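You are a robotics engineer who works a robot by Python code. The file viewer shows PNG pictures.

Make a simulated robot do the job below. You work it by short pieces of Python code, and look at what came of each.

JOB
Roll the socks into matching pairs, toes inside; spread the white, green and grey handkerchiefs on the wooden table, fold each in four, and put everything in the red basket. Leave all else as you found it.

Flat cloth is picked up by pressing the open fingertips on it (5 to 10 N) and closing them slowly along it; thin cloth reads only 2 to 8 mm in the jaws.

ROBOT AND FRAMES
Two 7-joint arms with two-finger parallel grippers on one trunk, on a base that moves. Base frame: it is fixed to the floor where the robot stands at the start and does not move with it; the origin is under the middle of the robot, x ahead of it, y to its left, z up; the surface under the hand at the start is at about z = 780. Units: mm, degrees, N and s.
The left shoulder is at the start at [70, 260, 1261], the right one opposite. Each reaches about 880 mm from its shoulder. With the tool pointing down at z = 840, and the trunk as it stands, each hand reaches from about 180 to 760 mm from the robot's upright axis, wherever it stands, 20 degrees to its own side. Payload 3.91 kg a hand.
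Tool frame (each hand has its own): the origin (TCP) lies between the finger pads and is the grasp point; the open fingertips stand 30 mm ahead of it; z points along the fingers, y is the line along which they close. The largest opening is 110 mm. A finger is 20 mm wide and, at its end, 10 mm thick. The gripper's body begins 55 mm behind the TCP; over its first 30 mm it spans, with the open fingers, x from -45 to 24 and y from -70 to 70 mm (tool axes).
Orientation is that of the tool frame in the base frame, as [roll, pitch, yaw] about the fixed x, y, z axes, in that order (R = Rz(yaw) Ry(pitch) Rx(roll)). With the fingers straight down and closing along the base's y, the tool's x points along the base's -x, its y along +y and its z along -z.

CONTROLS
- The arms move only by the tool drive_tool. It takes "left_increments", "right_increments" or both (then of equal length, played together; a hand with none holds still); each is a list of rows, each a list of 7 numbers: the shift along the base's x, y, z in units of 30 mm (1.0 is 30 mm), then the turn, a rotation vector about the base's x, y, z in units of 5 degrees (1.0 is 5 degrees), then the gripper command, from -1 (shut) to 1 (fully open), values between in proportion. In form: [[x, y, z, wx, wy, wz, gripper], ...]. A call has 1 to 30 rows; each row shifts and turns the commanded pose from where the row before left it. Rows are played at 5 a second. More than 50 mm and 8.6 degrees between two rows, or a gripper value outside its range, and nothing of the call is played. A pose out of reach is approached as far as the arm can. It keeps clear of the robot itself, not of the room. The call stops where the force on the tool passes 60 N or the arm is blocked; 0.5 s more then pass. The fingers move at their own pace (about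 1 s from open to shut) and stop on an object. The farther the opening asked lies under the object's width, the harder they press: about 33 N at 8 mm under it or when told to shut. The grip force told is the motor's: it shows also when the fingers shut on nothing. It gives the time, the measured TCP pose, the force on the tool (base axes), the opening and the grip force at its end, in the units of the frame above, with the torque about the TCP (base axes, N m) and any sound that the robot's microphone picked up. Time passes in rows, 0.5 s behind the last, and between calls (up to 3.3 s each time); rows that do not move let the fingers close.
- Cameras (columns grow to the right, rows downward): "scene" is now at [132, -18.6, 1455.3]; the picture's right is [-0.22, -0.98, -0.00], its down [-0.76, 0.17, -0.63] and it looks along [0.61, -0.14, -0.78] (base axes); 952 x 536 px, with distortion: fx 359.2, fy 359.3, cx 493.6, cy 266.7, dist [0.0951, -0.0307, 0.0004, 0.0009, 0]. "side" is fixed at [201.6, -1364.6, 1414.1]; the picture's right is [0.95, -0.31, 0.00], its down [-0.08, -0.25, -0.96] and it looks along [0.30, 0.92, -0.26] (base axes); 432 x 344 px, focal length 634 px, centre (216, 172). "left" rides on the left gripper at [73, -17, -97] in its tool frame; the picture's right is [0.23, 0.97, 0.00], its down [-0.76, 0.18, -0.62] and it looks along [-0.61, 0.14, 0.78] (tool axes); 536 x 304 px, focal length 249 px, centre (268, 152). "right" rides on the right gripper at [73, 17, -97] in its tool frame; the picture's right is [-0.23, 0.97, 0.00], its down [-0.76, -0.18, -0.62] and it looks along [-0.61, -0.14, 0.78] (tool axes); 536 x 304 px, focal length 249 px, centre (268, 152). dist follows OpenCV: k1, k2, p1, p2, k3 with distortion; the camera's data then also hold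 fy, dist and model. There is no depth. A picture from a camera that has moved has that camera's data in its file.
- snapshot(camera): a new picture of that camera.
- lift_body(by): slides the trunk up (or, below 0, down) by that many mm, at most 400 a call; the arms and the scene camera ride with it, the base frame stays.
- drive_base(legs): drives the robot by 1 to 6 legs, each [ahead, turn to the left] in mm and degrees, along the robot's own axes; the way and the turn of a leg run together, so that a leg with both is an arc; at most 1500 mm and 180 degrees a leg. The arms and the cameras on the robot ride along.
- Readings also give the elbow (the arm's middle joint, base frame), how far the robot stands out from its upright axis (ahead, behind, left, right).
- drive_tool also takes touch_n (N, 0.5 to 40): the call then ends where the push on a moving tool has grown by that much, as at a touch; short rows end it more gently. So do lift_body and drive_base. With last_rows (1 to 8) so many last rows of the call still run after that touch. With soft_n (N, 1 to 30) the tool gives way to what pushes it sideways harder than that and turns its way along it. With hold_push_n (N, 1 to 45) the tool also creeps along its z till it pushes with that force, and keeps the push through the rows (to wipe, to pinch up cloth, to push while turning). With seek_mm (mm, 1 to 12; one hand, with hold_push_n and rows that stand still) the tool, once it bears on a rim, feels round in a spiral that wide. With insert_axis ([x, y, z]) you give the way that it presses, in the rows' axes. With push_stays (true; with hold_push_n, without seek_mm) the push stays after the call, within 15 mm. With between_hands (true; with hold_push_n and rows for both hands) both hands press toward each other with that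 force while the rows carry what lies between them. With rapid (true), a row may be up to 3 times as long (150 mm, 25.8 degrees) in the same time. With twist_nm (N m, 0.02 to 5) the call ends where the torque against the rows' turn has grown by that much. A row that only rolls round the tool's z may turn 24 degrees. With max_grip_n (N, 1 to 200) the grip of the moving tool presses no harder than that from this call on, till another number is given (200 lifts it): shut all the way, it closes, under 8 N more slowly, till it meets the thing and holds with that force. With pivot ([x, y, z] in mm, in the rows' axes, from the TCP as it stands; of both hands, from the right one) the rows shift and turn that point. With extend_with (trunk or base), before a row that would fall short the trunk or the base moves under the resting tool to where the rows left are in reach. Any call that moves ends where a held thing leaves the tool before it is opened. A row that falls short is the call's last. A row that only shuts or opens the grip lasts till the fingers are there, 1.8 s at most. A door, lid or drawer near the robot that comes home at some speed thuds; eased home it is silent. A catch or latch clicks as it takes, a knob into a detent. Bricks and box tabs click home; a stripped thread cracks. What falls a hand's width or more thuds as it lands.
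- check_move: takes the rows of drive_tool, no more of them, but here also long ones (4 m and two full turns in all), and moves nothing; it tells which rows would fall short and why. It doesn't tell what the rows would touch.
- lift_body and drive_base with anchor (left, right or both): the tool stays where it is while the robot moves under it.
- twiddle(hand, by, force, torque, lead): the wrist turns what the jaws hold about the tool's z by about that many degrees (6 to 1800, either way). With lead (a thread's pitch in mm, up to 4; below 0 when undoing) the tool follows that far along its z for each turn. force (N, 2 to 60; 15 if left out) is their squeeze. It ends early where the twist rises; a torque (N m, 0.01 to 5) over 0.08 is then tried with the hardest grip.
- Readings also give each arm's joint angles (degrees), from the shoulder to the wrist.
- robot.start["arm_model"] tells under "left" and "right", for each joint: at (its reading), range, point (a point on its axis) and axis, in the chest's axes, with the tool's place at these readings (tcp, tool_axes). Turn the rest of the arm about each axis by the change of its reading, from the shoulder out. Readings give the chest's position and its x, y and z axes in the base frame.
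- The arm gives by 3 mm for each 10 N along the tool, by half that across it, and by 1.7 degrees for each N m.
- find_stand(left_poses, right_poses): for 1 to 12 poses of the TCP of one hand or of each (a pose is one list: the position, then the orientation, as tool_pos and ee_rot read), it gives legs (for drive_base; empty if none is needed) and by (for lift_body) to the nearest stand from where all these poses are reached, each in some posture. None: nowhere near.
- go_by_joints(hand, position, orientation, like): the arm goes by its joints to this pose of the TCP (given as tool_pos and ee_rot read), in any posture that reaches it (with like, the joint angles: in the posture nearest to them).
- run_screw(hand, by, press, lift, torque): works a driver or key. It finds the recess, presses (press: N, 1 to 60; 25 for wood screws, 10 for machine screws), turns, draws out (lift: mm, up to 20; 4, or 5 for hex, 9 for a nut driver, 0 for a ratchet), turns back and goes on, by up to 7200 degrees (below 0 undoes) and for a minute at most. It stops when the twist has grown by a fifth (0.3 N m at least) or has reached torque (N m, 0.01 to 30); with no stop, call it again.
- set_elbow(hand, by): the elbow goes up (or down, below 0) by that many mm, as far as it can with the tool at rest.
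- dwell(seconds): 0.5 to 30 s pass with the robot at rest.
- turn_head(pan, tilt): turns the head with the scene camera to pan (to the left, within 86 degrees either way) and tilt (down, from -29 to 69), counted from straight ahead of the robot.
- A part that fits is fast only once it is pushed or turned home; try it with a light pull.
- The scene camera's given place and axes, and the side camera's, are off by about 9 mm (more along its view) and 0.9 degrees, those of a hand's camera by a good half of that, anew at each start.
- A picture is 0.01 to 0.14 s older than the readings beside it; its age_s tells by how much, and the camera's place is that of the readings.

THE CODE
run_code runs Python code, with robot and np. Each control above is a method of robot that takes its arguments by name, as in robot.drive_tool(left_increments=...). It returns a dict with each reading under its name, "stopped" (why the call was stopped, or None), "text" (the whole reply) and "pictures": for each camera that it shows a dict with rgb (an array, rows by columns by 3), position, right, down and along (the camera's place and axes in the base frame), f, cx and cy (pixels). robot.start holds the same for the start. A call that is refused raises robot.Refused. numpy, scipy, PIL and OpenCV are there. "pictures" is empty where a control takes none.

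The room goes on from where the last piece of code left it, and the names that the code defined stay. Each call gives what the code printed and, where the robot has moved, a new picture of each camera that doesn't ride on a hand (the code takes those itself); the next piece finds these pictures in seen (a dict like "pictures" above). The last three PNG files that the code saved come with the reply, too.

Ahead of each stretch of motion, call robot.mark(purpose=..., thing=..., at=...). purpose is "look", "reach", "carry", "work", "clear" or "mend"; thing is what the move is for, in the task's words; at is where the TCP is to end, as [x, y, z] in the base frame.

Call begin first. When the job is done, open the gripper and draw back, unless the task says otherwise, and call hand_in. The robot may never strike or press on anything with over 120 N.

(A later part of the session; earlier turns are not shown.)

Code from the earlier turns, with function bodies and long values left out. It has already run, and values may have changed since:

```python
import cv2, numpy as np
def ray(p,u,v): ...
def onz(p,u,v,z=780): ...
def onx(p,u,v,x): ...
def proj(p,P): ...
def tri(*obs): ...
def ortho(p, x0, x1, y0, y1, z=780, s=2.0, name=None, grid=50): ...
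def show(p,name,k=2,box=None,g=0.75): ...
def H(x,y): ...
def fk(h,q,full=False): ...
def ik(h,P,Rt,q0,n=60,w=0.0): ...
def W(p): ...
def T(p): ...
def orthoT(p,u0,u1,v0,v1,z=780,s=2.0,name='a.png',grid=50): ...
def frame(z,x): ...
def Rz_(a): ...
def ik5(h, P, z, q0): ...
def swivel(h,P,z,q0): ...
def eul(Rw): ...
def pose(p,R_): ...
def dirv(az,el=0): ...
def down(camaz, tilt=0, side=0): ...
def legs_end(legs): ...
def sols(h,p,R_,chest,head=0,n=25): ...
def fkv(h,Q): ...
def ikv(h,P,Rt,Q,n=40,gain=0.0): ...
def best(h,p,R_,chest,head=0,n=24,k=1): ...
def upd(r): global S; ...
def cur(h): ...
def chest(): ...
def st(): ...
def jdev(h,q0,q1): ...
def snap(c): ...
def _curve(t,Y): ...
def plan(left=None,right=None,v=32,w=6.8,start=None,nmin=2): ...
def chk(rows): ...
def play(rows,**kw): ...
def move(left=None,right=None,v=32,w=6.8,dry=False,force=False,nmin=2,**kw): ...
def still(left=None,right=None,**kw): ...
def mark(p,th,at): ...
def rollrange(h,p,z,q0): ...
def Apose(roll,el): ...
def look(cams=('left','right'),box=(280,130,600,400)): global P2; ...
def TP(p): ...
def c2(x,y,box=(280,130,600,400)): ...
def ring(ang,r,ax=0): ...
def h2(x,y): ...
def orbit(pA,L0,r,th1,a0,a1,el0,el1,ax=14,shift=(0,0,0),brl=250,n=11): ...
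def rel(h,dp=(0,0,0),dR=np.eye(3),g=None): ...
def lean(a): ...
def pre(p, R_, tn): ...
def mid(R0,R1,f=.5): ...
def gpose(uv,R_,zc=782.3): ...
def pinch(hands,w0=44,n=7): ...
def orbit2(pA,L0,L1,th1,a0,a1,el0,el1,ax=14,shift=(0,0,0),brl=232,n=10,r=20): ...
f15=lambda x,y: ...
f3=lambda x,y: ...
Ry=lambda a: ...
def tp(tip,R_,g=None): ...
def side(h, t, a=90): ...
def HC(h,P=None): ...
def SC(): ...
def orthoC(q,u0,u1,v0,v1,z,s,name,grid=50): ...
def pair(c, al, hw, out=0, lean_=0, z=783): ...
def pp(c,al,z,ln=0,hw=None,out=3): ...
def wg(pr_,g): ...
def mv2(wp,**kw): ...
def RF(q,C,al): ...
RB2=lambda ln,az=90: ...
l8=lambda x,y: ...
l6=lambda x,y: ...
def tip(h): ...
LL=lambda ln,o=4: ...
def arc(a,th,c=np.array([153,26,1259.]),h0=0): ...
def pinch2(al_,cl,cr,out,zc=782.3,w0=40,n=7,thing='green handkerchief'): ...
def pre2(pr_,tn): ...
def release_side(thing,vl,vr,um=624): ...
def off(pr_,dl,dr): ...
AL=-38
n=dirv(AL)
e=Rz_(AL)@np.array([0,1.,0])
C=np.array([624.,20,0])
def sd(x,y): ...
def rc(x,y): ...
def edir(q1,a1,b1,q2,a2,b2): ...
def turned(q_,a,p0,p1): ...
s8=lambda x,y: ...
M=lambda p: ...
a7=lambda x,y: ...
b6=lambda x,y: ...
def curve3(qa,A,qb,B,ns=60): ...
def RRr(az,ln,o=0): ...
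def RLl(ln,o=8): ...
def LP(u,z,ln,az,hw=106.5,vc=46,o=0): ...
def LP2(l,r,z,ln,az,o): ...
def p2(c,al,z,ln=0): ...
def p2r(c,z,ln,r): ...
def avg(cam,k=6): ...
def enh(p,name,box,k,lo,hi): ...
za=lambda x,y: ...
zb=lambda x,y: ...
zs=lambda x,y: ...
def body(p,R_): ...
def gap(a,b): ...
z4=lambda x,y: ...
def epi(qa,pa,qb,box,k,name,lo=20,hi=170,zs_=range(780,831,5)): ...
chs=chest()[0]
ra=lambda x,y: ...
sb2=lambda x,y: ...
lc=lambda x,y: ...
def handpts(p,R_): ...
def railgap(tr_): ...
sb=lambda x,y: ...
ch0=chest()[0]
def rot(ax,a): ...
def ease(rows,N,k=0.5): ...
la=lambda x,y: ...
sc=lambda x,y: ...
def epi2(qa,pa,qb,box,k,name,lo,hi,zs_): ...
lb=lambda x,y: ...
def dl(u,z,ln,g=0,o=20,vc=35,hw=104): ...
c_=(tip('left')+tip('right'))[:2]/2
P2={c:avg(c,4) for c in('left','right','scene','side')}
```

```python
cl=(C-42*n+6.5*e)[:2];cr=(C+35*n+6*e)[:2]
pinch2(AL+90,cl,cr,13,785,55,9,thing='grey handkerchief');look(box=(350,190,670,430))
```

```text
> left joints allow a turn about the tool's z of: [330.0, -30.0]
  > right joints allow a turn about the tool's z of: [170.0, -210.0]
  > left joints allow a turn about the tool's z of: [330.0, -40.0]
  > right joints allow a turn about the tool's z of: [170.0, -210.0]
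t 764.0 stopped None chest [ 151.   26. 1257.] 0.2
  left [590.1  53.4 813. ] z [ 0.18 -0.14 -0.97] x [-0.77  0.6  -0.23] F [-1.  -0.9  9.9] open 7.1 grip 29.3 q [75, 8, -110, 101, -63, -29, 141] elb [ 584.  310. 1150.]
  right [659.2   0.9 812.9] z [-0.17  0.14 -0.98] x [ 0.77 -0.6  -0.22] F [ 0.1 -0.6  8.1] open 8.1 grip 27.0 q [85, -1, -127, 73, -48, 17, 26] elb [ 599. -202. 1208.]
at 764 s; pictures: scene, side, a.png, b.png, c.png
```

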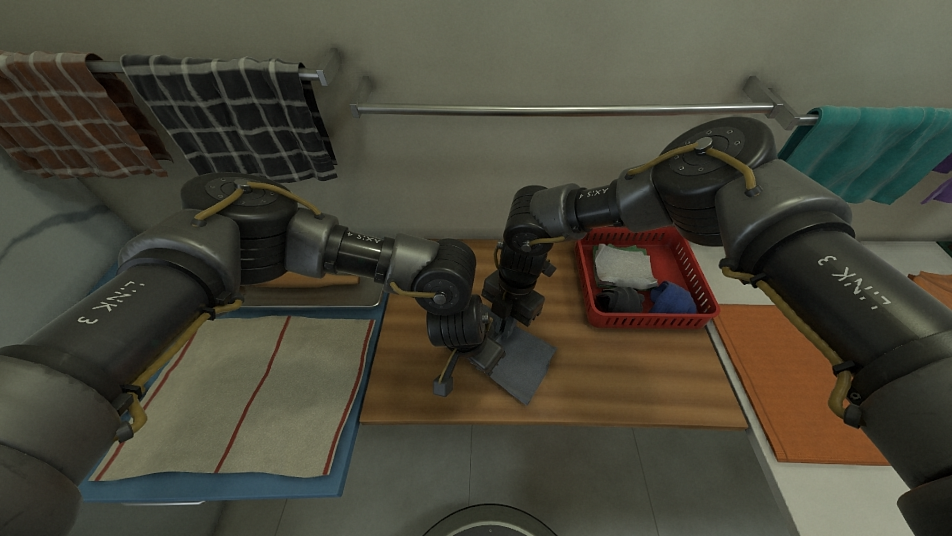

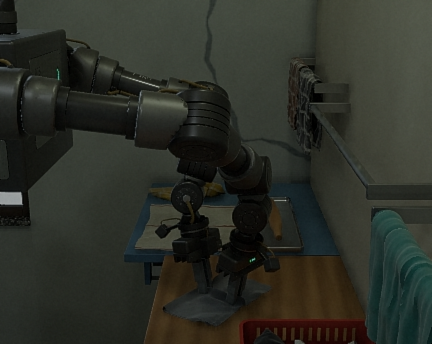

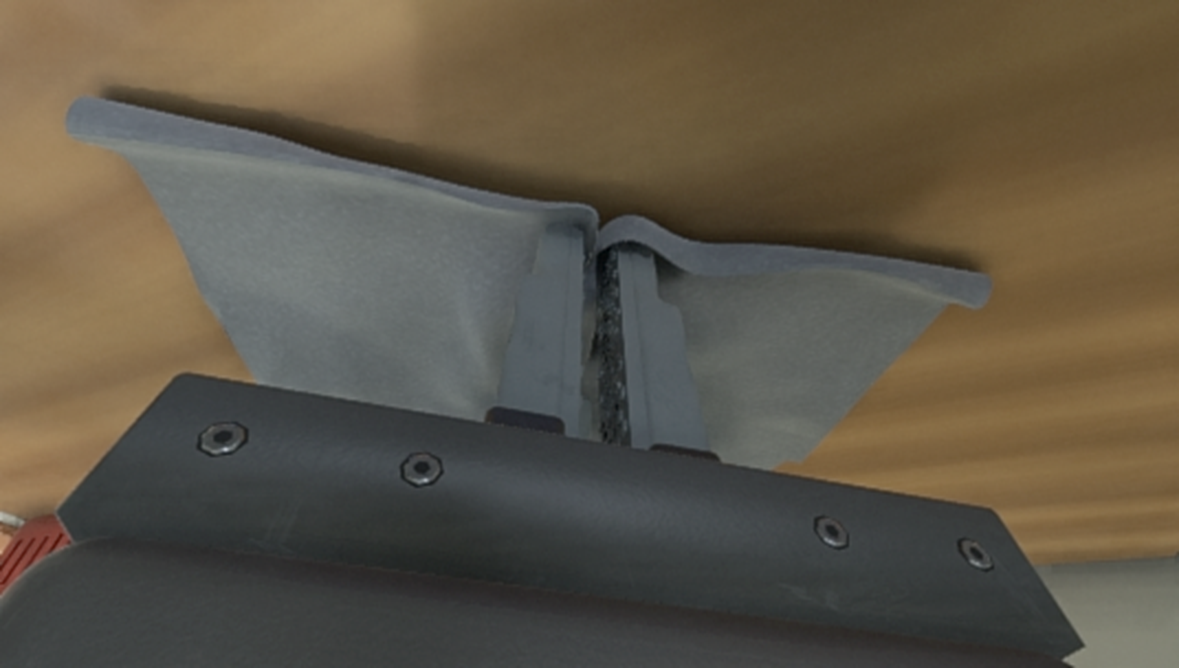

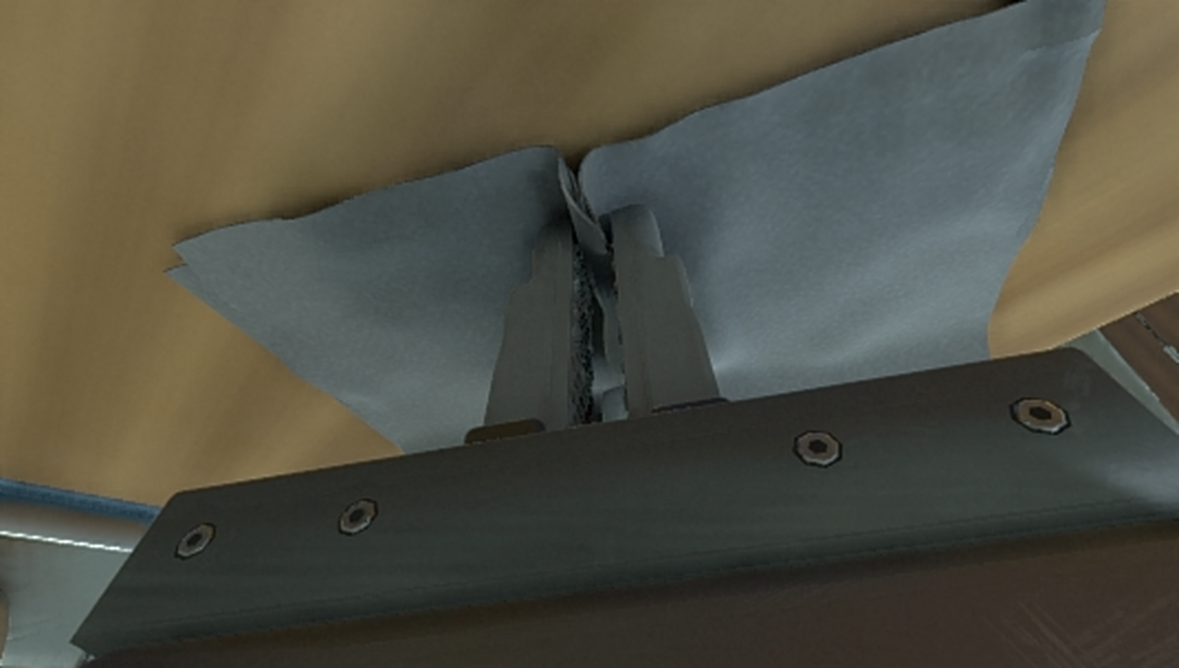

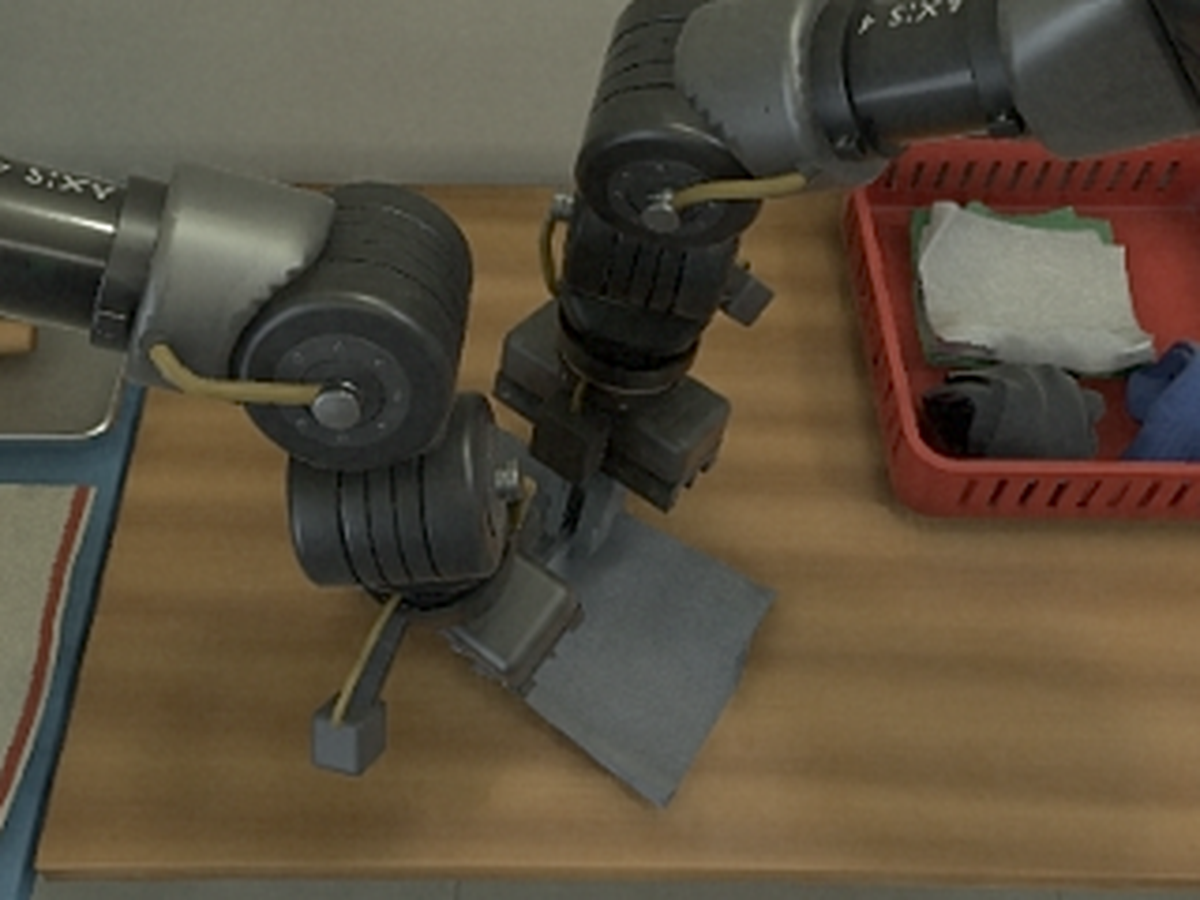

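```python
cm=(tip('left')+tip('right'))[:2]/2;hw2=np.linalg.norm(tip('left')-tip('right'))/2;print(cm,hw2)
hw2=38.5;OUT=13
mark('work','grey handkerchief',(680,8,985))
mv2([p2(cm,AL+89.8,818),p2(cm+[8,-2],AL+88,886,2),p2((680,8),36,955,9)],v=20);st();look(box=(350,150,670,390))
```

```text
[624.74985158  27.15176233] 36.709798072269535
  > left joints allow a turn about the tool's z of: [320.0, -40.0]
  > right joints allow a turn about the tool's z of: [140.0, -230.0]
t 766.5 stopped None chest [ 153.   26. 1257.] 0.2
  left [650.8  42.  981.4] z [ 0.25 -0.09 -0.96] x [-0.54  0.81 -0.22] F [ 0.8 -2.3  0.5] open 2.8 grip 14.4 q [98, 5, -105, 105, -72, -11, 134] elb [ 599.  291. 1301.]
  right [702.5 -31.4 979.7] z [-0.01  0.28 -0.96] x [ 0.6  -0.77 -0.23] F [-1.7  1.8 -0.4] open 6.2 grip 21.2 q [101, 15, -115, 91, -52, 14, 43] elb [ 593. -300. 1317.]
at 767 s; pictures: scene, side, a.png, b.png, c.png
```

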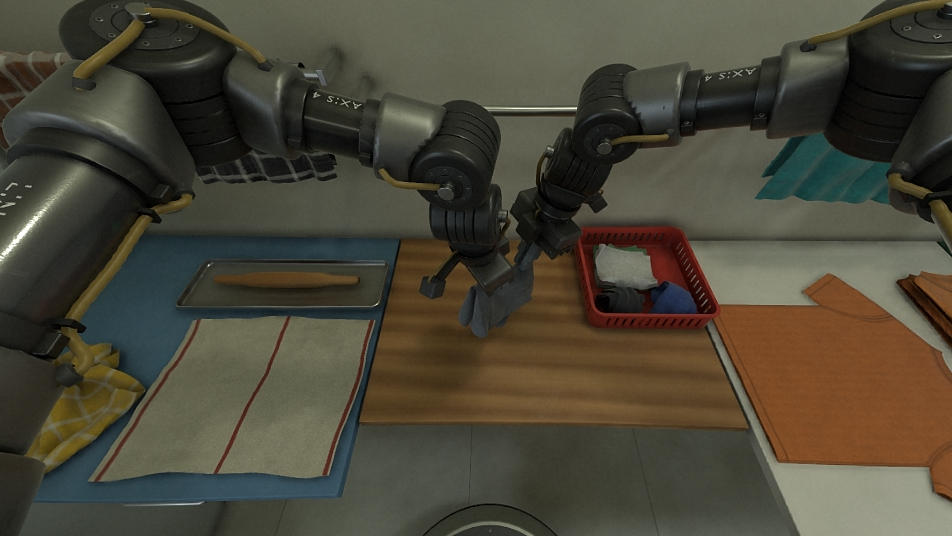

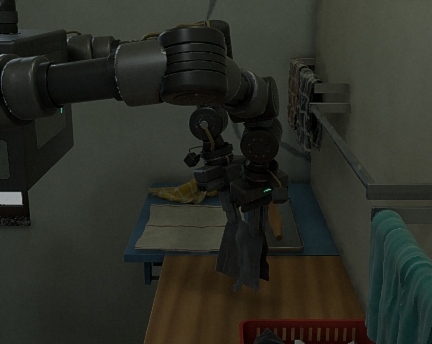

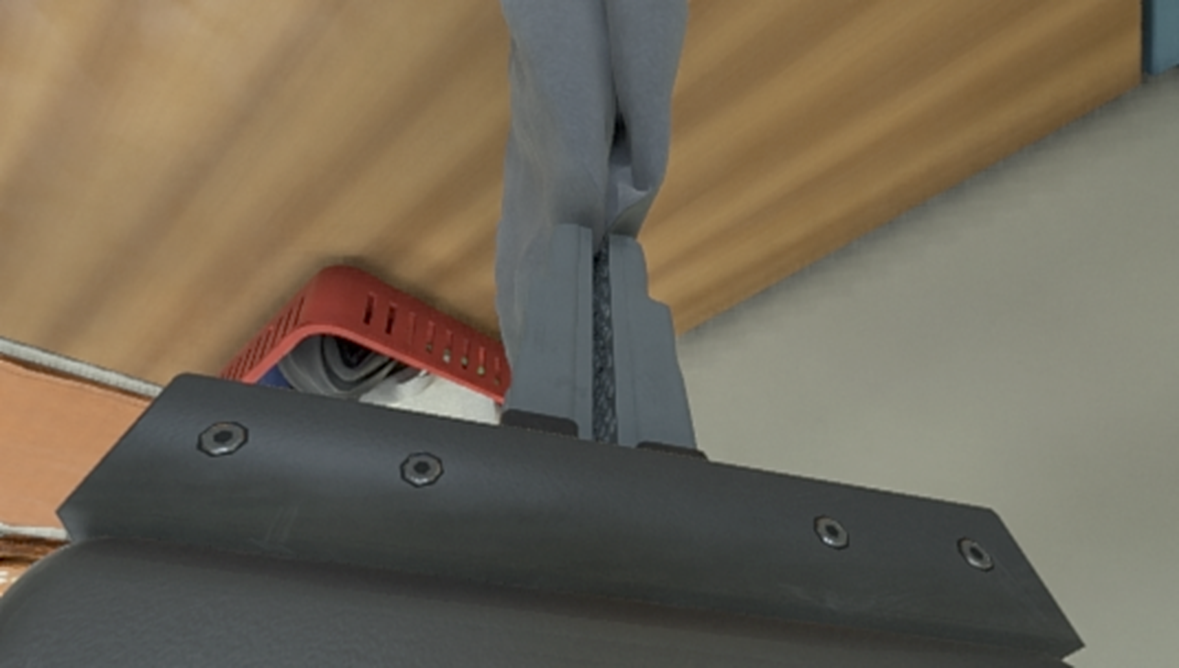

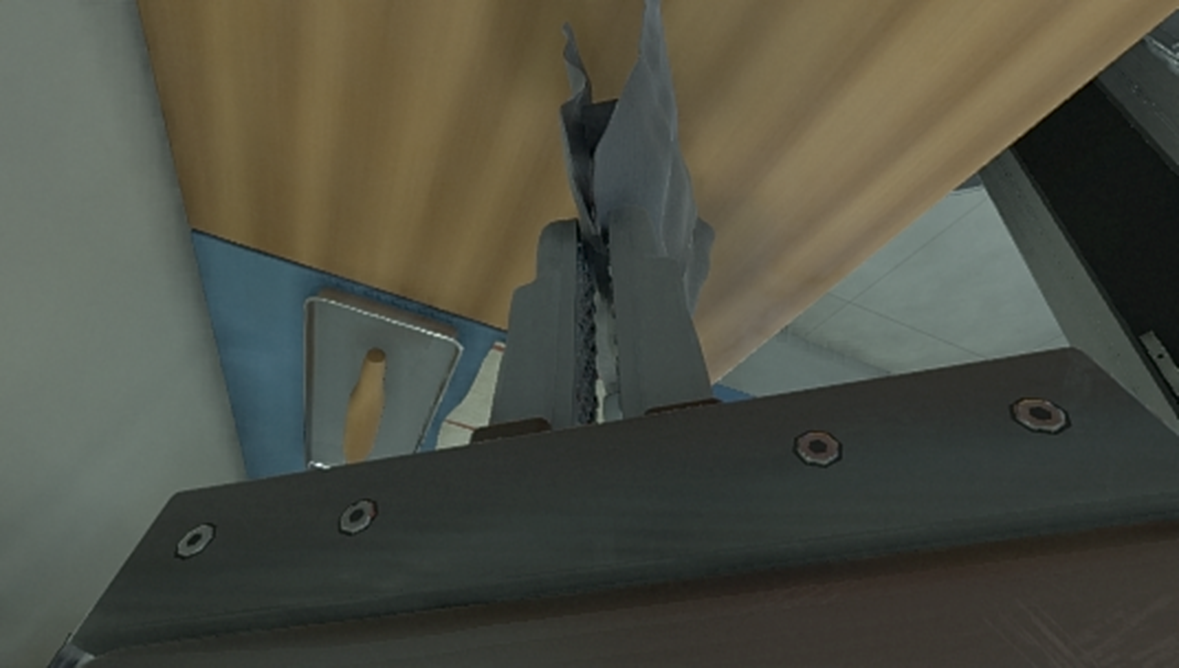

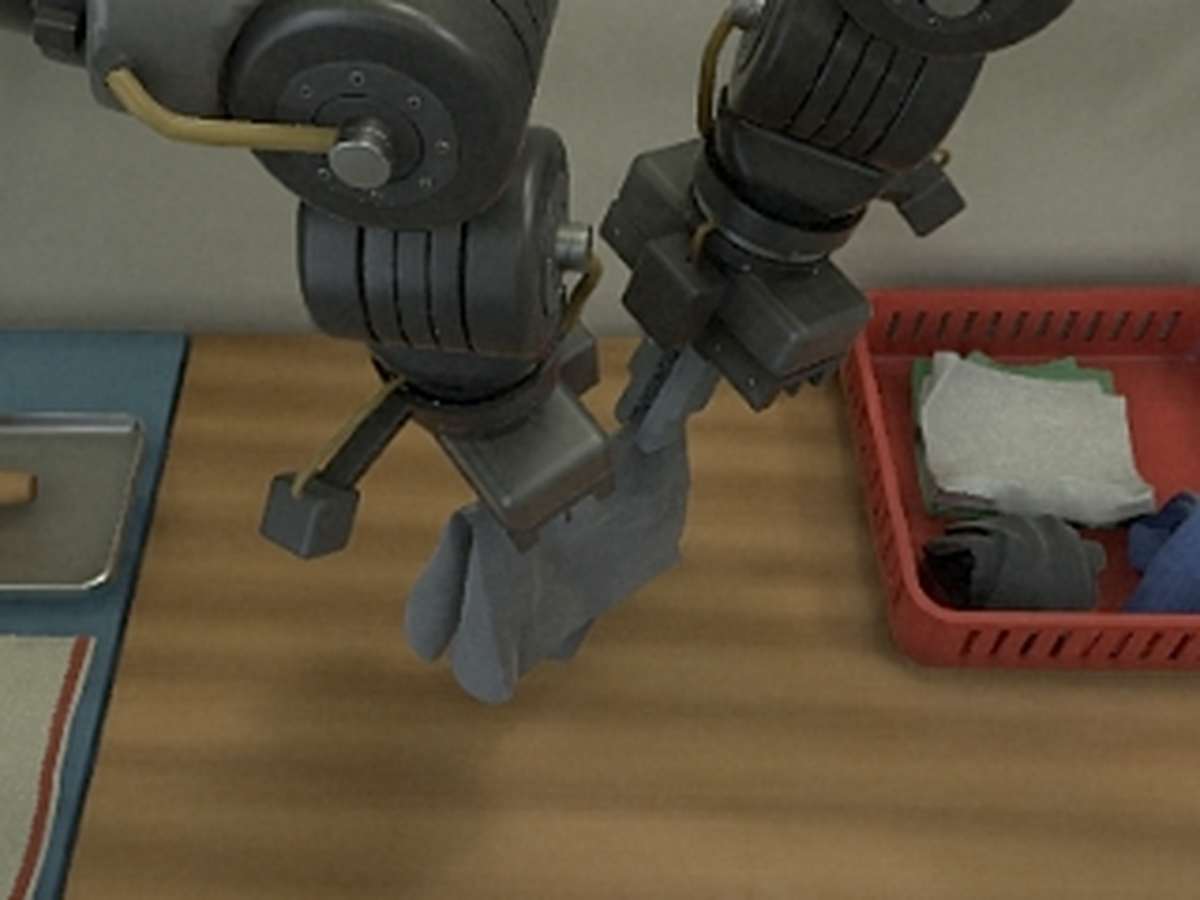

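```python
P2={c:avg(c,8) for c in('left','right','scene','side')}
enh(P2['side'],'a.png',(200,185,290,305),9,5,75)
enh(P2['right'],'b.png',(230,0,340,150),7.5,15,120)
enh(P2['scene'],'c.png',(445,240,555,350),10,30,125);st()
```

```text
t 766.5 stopped None chest [ 153.   26. 1257.] 0.2
  left [650.8  42.  981.4] z [ 0.25 -0.09 -0.96] x [-0.54  0.81 -0.22] F [ 0.8 -2.3  0.5] open 2.8 grip 14.4 q [98, 5, -105, 105, -72, -11, 134] elb [ 599.  291. 1301.]
  right [702.5 -31.4 979.7] z [-0.01  0.28 -0.96] x [ 0.6  -0.77 -0.23] F [-1.7  1.8 -0.4] open 6.2 grip 21.2 q [101, 15, -115, 91, -52, 14, 43] elb [ 593. -300. 1317.]
at 768 s; pictures: a.png, b.png, c.png
```

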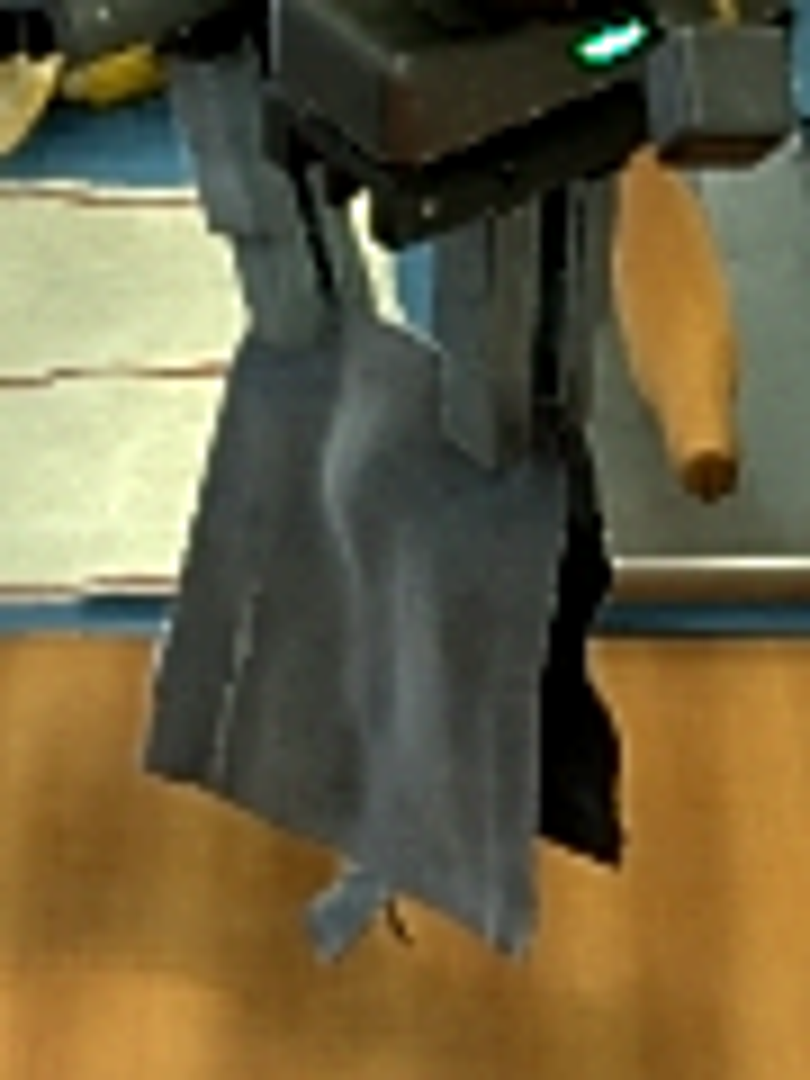

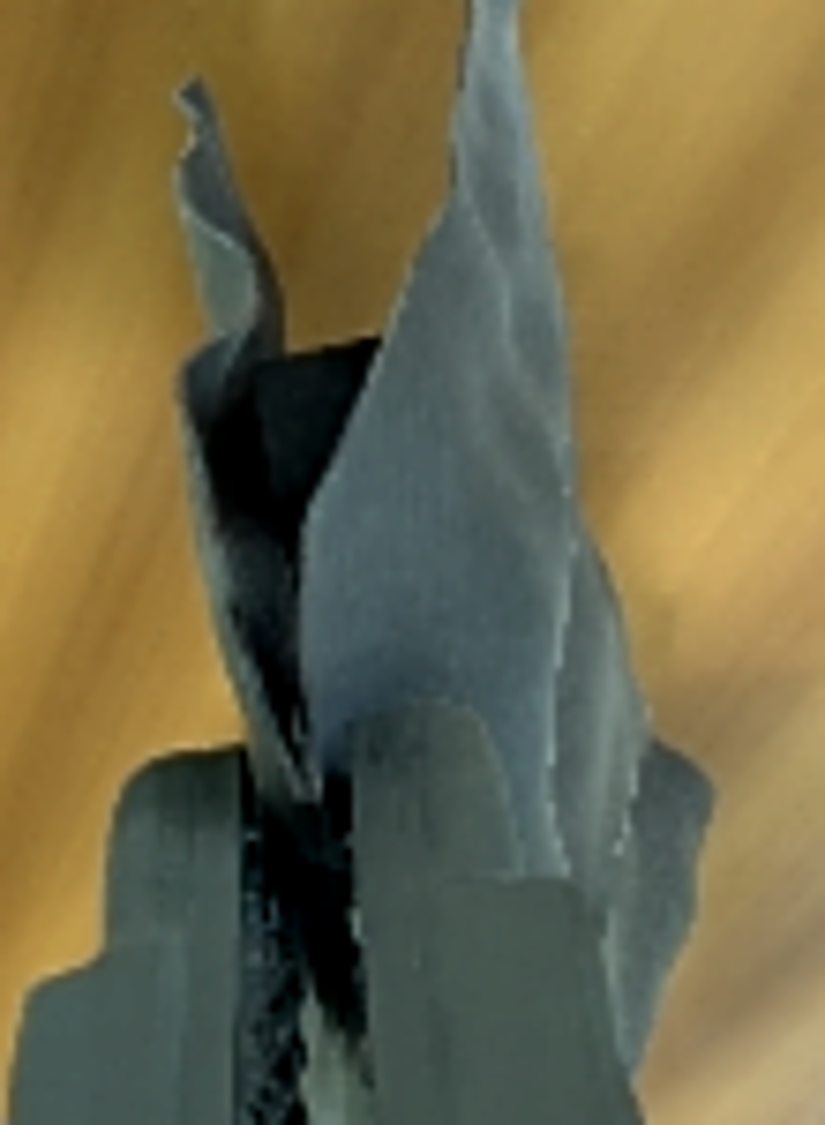

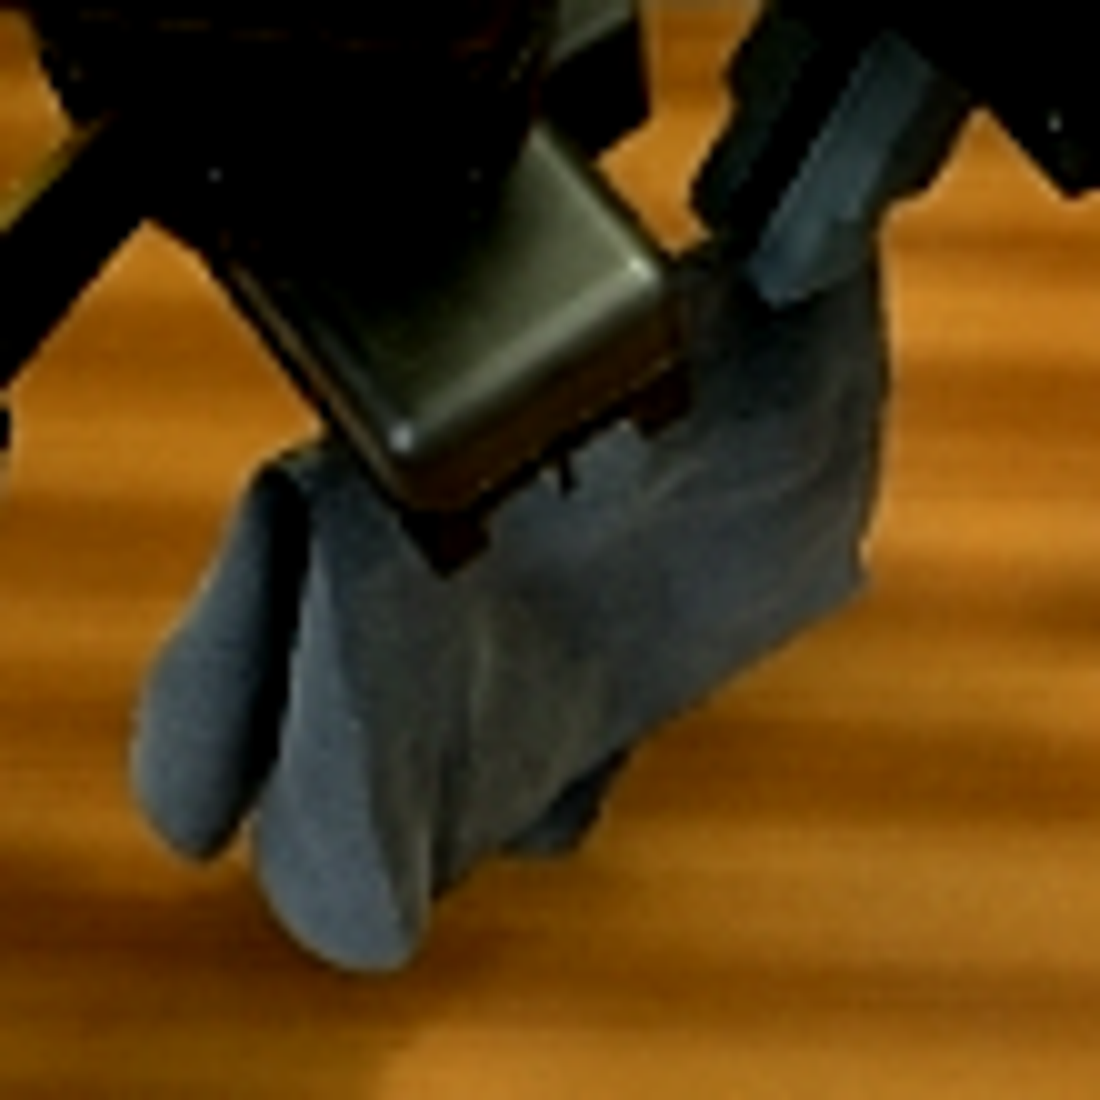

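```python
st()
import inspect
look(('left','right','scene'))
```

```text
t 766.5 stopped None chest [ 153.   26. 1257.] 0.2
  left [650.8  42.  981.4] z [ 0.25 -0.09 -0.96] x [-0.54  0.81 -0.22] F [ 0.8 -2.3  0.5] open 2.8 grip 14.4 q [98, 5, -105, 105, -72, -11, 134] elb [ 599.  291. 1301.]
  right [702.5 -31.4 979.7] z [-0.01  0.28 -0.96] x [ 0.6  -0.77 -0.23] F [-1.7  1.8 -0.4] open 6.2 grip 21.2 q [101, 15, -115, 91, -52, 14, 43] elb [ 593. -300. 1317.]
at 768 s; pictures: a.png, b.png, c.png
```

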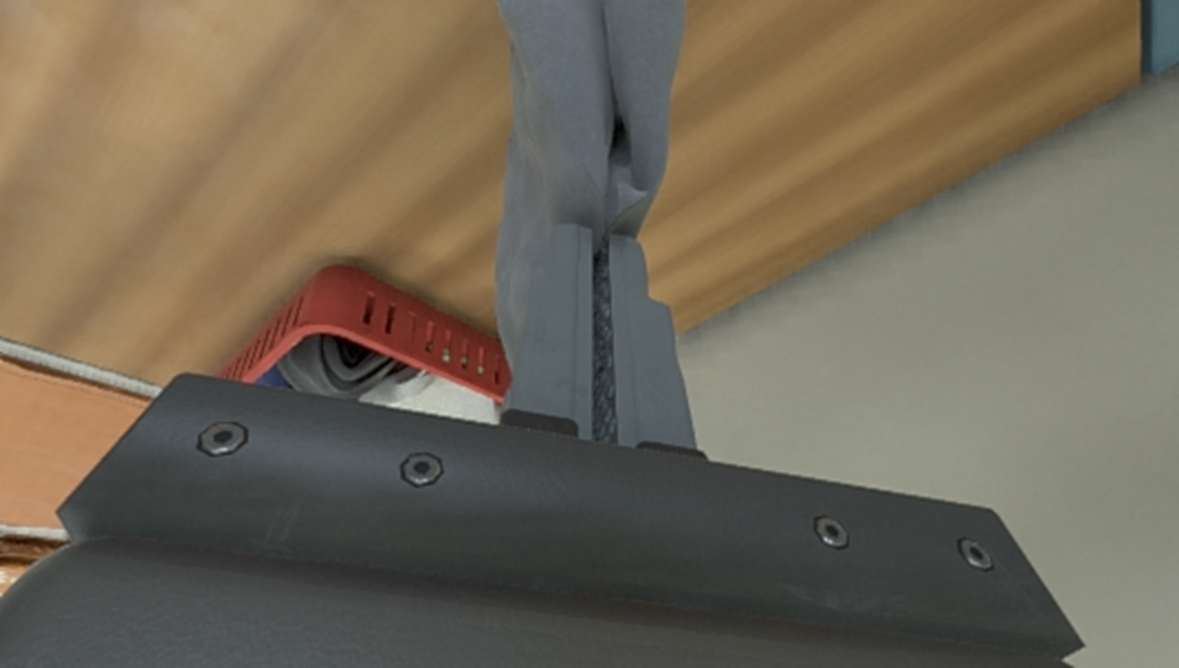

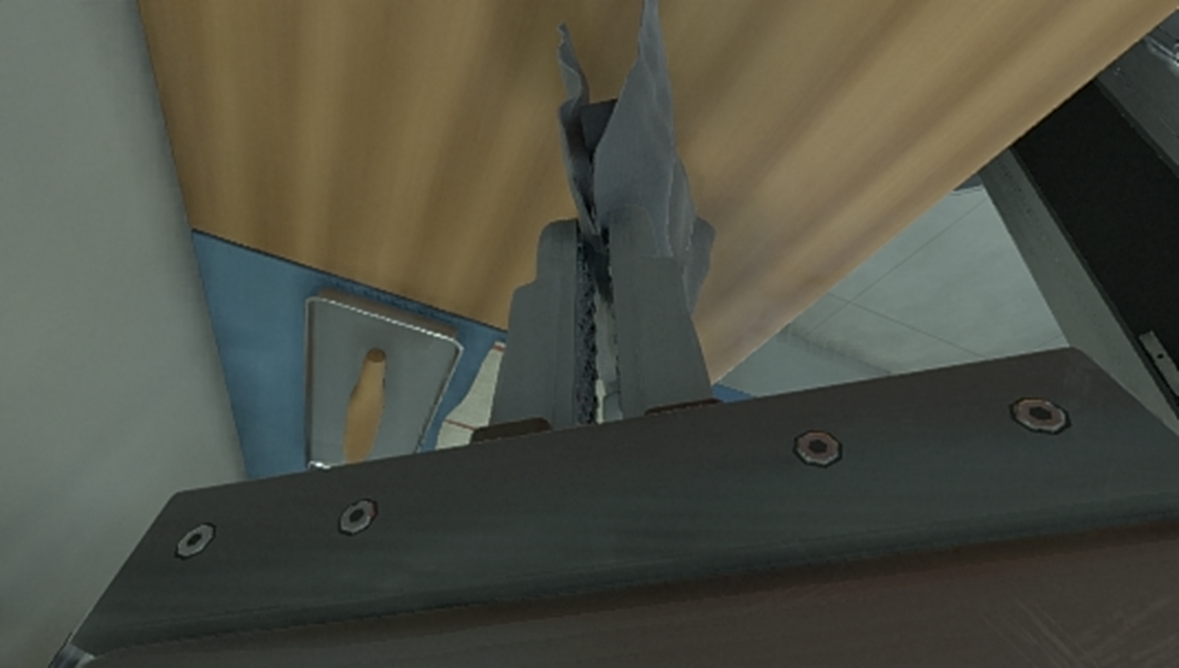

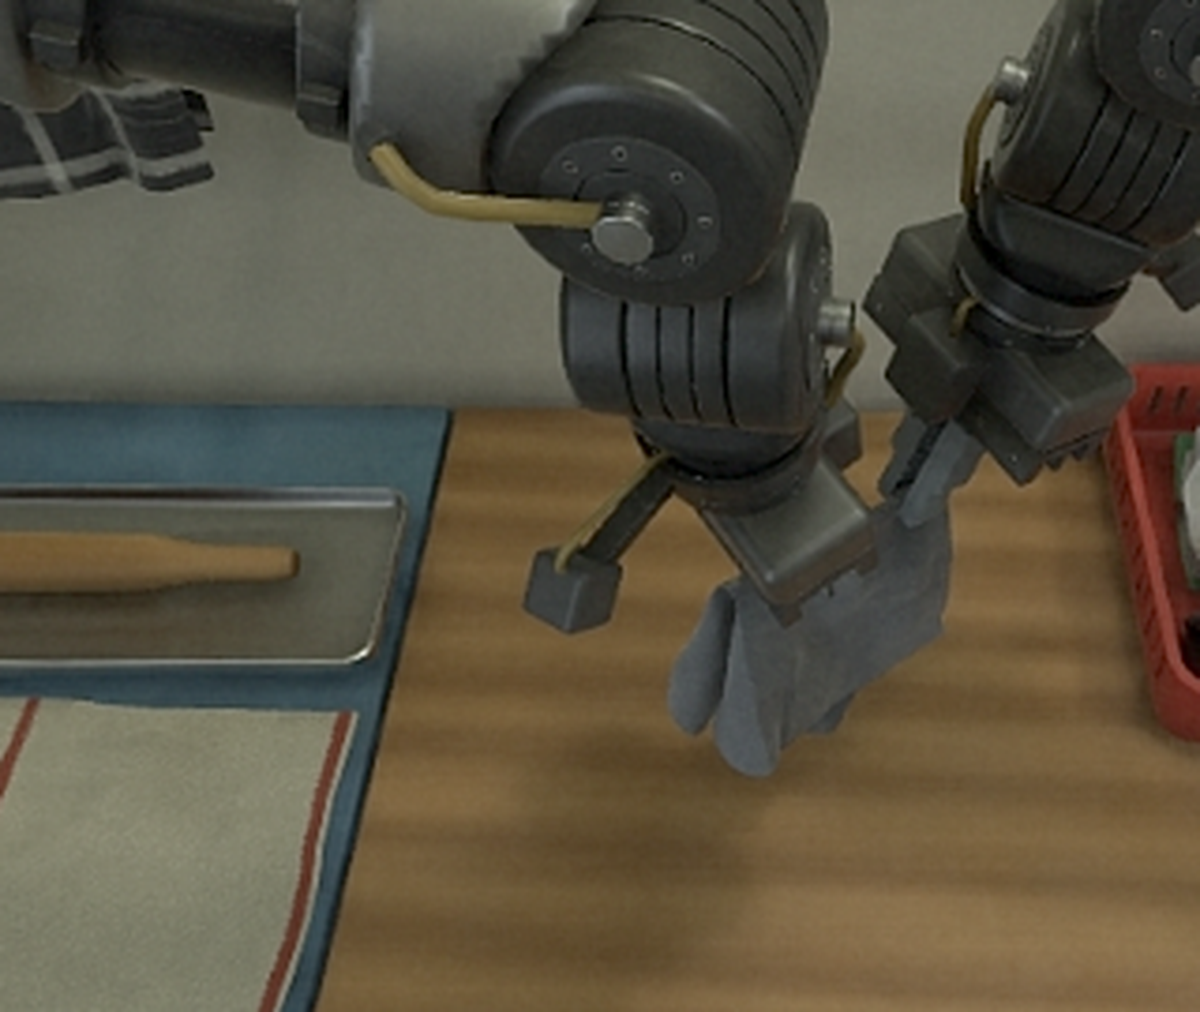

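```python
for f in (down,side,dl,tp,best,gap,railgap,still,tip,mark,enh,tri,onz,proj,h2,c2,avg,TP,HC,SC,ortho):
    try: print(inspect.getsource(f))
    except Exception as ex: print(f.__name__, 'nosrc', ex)
print(np.round(RLl,2),np.round(RRr,2),ch0,chs)
print([ (j['range']) for j in robot.start['arm_model']['right']['joints']] if 'joints' in robot.start['arm_model']['right'] else robot.start['arm_model']['right'].keys())
show(P2['side'],'a.png',3)
```

```text
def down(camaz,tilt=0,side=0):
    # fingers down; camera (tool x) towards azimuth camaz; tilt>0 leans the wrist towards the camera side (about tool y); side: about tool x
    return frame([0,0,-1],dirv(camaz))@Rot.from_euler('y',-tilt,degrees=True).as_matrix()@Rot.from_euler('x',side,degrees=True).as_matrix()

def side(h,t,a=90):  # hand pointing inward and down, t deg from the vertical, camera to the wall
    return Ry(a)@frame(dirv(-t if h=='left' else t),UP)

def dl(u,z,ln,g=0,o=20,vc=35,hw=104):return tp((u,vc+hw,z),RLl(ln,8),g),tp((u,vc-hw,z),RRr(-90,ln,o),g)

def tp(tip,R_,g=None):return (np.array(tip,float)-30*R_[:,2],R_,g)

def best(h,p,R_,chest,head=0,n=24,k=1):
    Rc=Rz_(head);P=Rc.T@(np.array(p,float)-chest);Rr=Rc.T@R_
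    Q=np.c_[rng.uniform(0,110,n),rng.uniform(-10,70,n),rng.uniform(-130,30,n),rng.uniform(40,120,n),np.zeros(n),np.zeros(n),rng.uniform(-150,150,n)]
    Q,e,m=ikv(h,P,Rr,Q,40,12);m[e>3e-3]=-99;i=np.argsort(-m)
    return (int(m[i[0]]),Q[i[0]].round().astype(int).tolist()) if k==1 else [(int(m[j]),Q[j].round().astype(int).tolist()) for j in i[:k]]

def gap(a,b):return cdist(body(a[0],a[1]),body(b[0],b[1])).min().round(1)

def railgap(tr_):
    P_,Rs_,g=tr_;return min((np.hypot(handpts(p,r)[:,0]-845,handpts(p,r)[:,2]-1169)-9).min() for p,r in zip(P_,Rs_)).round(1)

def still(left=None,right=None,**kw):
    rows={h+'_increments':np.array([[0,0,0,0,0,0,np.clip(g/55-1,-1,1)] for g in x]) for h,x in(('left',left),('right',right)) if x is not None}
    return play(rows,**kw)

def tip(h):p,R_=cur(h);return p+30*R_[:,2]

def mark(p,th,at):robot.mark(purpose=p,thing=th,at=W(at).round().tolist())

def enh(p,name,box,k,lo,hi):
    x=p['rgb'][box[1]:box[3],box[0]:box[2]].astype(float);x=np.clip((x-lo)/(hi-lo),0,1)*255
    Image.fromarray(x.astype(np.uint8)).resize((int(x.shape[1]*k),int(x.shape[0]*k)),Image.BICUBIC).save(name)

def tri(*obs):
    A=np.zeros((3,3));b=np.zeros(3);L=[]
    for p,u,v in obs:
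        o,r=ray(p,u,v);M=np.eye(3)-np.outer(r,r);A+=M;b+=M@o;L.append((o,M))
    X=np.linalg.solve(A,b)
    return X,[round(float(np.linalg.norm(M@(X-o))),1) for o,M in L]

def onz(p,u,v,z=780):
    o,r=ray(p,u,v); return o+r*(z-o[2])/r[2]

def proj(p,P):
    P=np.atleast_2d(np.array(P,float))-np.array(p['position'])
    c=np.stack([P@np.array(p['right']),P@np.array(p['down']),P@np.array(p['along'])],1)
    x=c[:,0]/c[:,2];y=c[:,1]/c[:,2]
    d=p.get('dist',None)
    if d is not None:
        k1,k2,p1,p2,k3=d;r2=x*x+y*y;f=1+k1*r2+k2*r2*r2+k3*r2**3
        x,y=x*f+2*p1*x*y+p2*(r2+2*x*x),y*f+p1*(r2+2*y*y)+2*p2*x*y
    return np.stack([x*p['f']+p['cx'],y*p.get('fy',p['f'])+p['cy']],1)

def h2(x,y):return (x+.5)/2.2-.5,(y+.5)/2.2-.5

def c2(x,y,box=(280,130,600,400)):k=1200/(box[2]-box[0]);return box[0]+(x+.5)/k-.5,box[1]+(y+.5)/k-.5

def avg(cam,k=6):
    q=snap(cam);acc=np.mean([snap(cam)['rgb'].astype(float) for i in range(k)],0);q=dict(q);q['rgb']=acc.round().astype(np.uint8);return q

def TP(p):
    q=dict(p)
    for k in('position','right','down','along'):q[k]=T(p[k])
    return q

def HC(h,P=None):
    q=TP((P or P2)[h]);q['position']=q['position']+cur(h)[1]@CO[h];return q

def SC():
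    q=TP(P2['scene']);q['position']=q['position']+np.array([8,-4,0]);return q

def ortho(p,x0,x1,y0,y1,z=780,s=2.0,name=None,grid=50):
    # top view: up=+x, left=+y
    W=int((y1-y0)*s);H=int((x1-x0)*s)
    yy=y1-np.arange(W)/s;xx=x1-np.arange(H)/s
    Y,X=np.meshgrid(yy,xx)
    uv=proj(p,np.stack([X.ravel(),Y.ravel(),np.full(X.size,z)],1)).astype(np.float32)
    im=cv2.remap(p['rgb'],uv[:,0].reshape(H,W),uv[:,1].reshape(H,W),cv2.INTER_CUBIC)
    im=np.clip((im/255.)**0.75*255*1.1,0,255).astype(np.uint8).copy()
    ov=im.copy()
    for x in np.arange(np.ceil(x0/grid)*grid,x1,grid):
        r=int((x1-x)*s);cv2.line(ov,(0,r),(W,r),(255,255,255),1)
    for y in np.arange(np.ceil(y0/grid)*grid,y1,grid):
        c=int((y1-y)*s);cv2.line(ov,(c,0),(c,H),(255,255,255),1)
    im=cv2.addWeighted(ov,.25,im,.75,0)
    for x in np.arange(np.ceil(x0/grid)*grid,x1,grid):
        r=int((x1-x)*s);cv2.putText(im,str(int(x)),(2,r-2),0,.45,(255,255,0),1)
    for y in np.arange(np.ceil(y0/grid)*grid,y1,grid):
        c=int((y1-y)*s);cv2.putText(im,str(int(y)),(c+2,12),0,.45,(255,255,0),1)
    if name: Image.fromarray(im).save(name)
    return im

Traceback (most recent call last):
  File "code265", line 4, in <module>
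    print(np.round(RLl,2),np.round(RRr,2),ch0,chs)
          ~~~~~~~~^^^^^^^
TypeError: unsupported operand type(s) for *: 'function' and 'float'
at 768 s; pictures: none, as the robot has not moved
```

```python
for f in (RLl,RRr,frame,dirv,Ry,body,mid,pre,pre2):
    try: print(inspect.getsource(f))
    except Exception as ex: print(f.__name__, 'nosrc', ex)
print(ch0,chs)
am=robot.start['arm_model']['right'];print(type(am), am.keys() if isinstance(am,dict) else am)
print(np.round(side('right',50),2))
show(P2['side'],'a.png',3)
```

```text
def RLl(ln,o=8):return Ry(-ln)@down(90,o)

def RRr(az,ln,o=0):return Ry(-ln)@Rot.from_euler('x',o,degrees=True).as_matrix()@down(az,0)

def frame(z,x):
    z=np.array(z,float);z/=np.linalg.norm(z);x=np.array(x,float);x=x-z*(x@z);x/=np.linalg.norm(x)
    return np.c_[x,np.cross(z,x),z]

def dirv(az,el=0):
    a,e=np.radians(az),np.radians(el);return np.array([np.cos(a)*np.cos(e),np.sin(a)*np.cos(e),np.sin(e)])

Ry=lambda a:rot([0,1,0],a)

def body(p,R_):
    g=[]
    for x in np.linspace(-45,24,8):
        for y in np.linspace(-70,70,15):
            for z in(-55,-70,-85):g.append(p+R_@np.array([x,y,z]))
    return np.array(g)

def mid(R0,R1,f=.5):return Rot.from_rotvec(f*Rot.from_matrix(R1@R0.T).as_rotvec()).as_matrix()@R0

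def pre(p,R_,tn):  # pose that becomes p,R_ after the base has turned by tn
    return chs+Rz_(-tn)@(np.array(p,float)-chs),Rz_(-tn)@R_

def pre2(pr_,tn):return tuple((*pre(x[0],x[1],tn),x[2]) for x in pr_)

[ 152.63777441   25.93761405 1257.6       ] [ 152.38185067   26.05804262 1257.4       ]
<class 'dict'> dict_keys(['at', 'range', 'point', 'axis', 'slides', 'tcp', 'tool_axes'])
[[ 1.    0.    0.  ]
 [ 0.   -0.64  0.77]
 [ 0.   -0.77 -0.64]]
at 768 s; pictures: a.png
```

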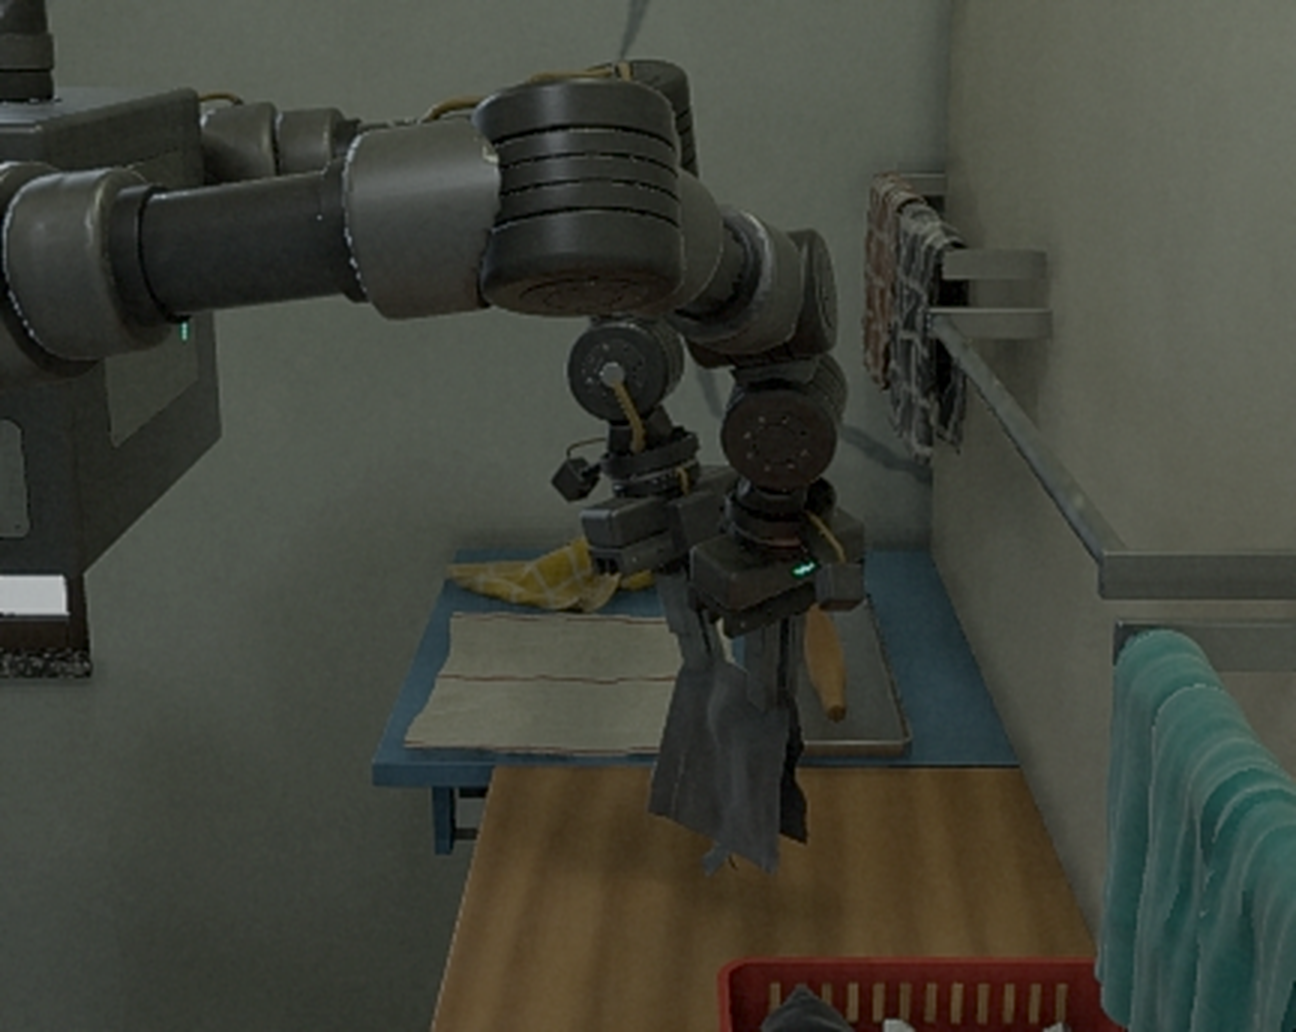

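```python
q=avg('side',10);enh(q,'a.png',(195,200,295,305),10,15,110)
q2=avg('right',8);enh(q2,'b.png',(215,0,345,150),7,20,130)
q3=avg('left',8);enh(q3,'c.png',(200,0,330,150),7,40,170)
print(am['range'])
```

```text
[[-66.0, 170.0], [-23.0, 147.0], [-147.0, 147.0], [2.0, 144.0], [-84.0, 84.0], [-115.0, 115.0], [-172.0, 172.0]]
at 768 s; pictures: a.png, b.png, c.png
```

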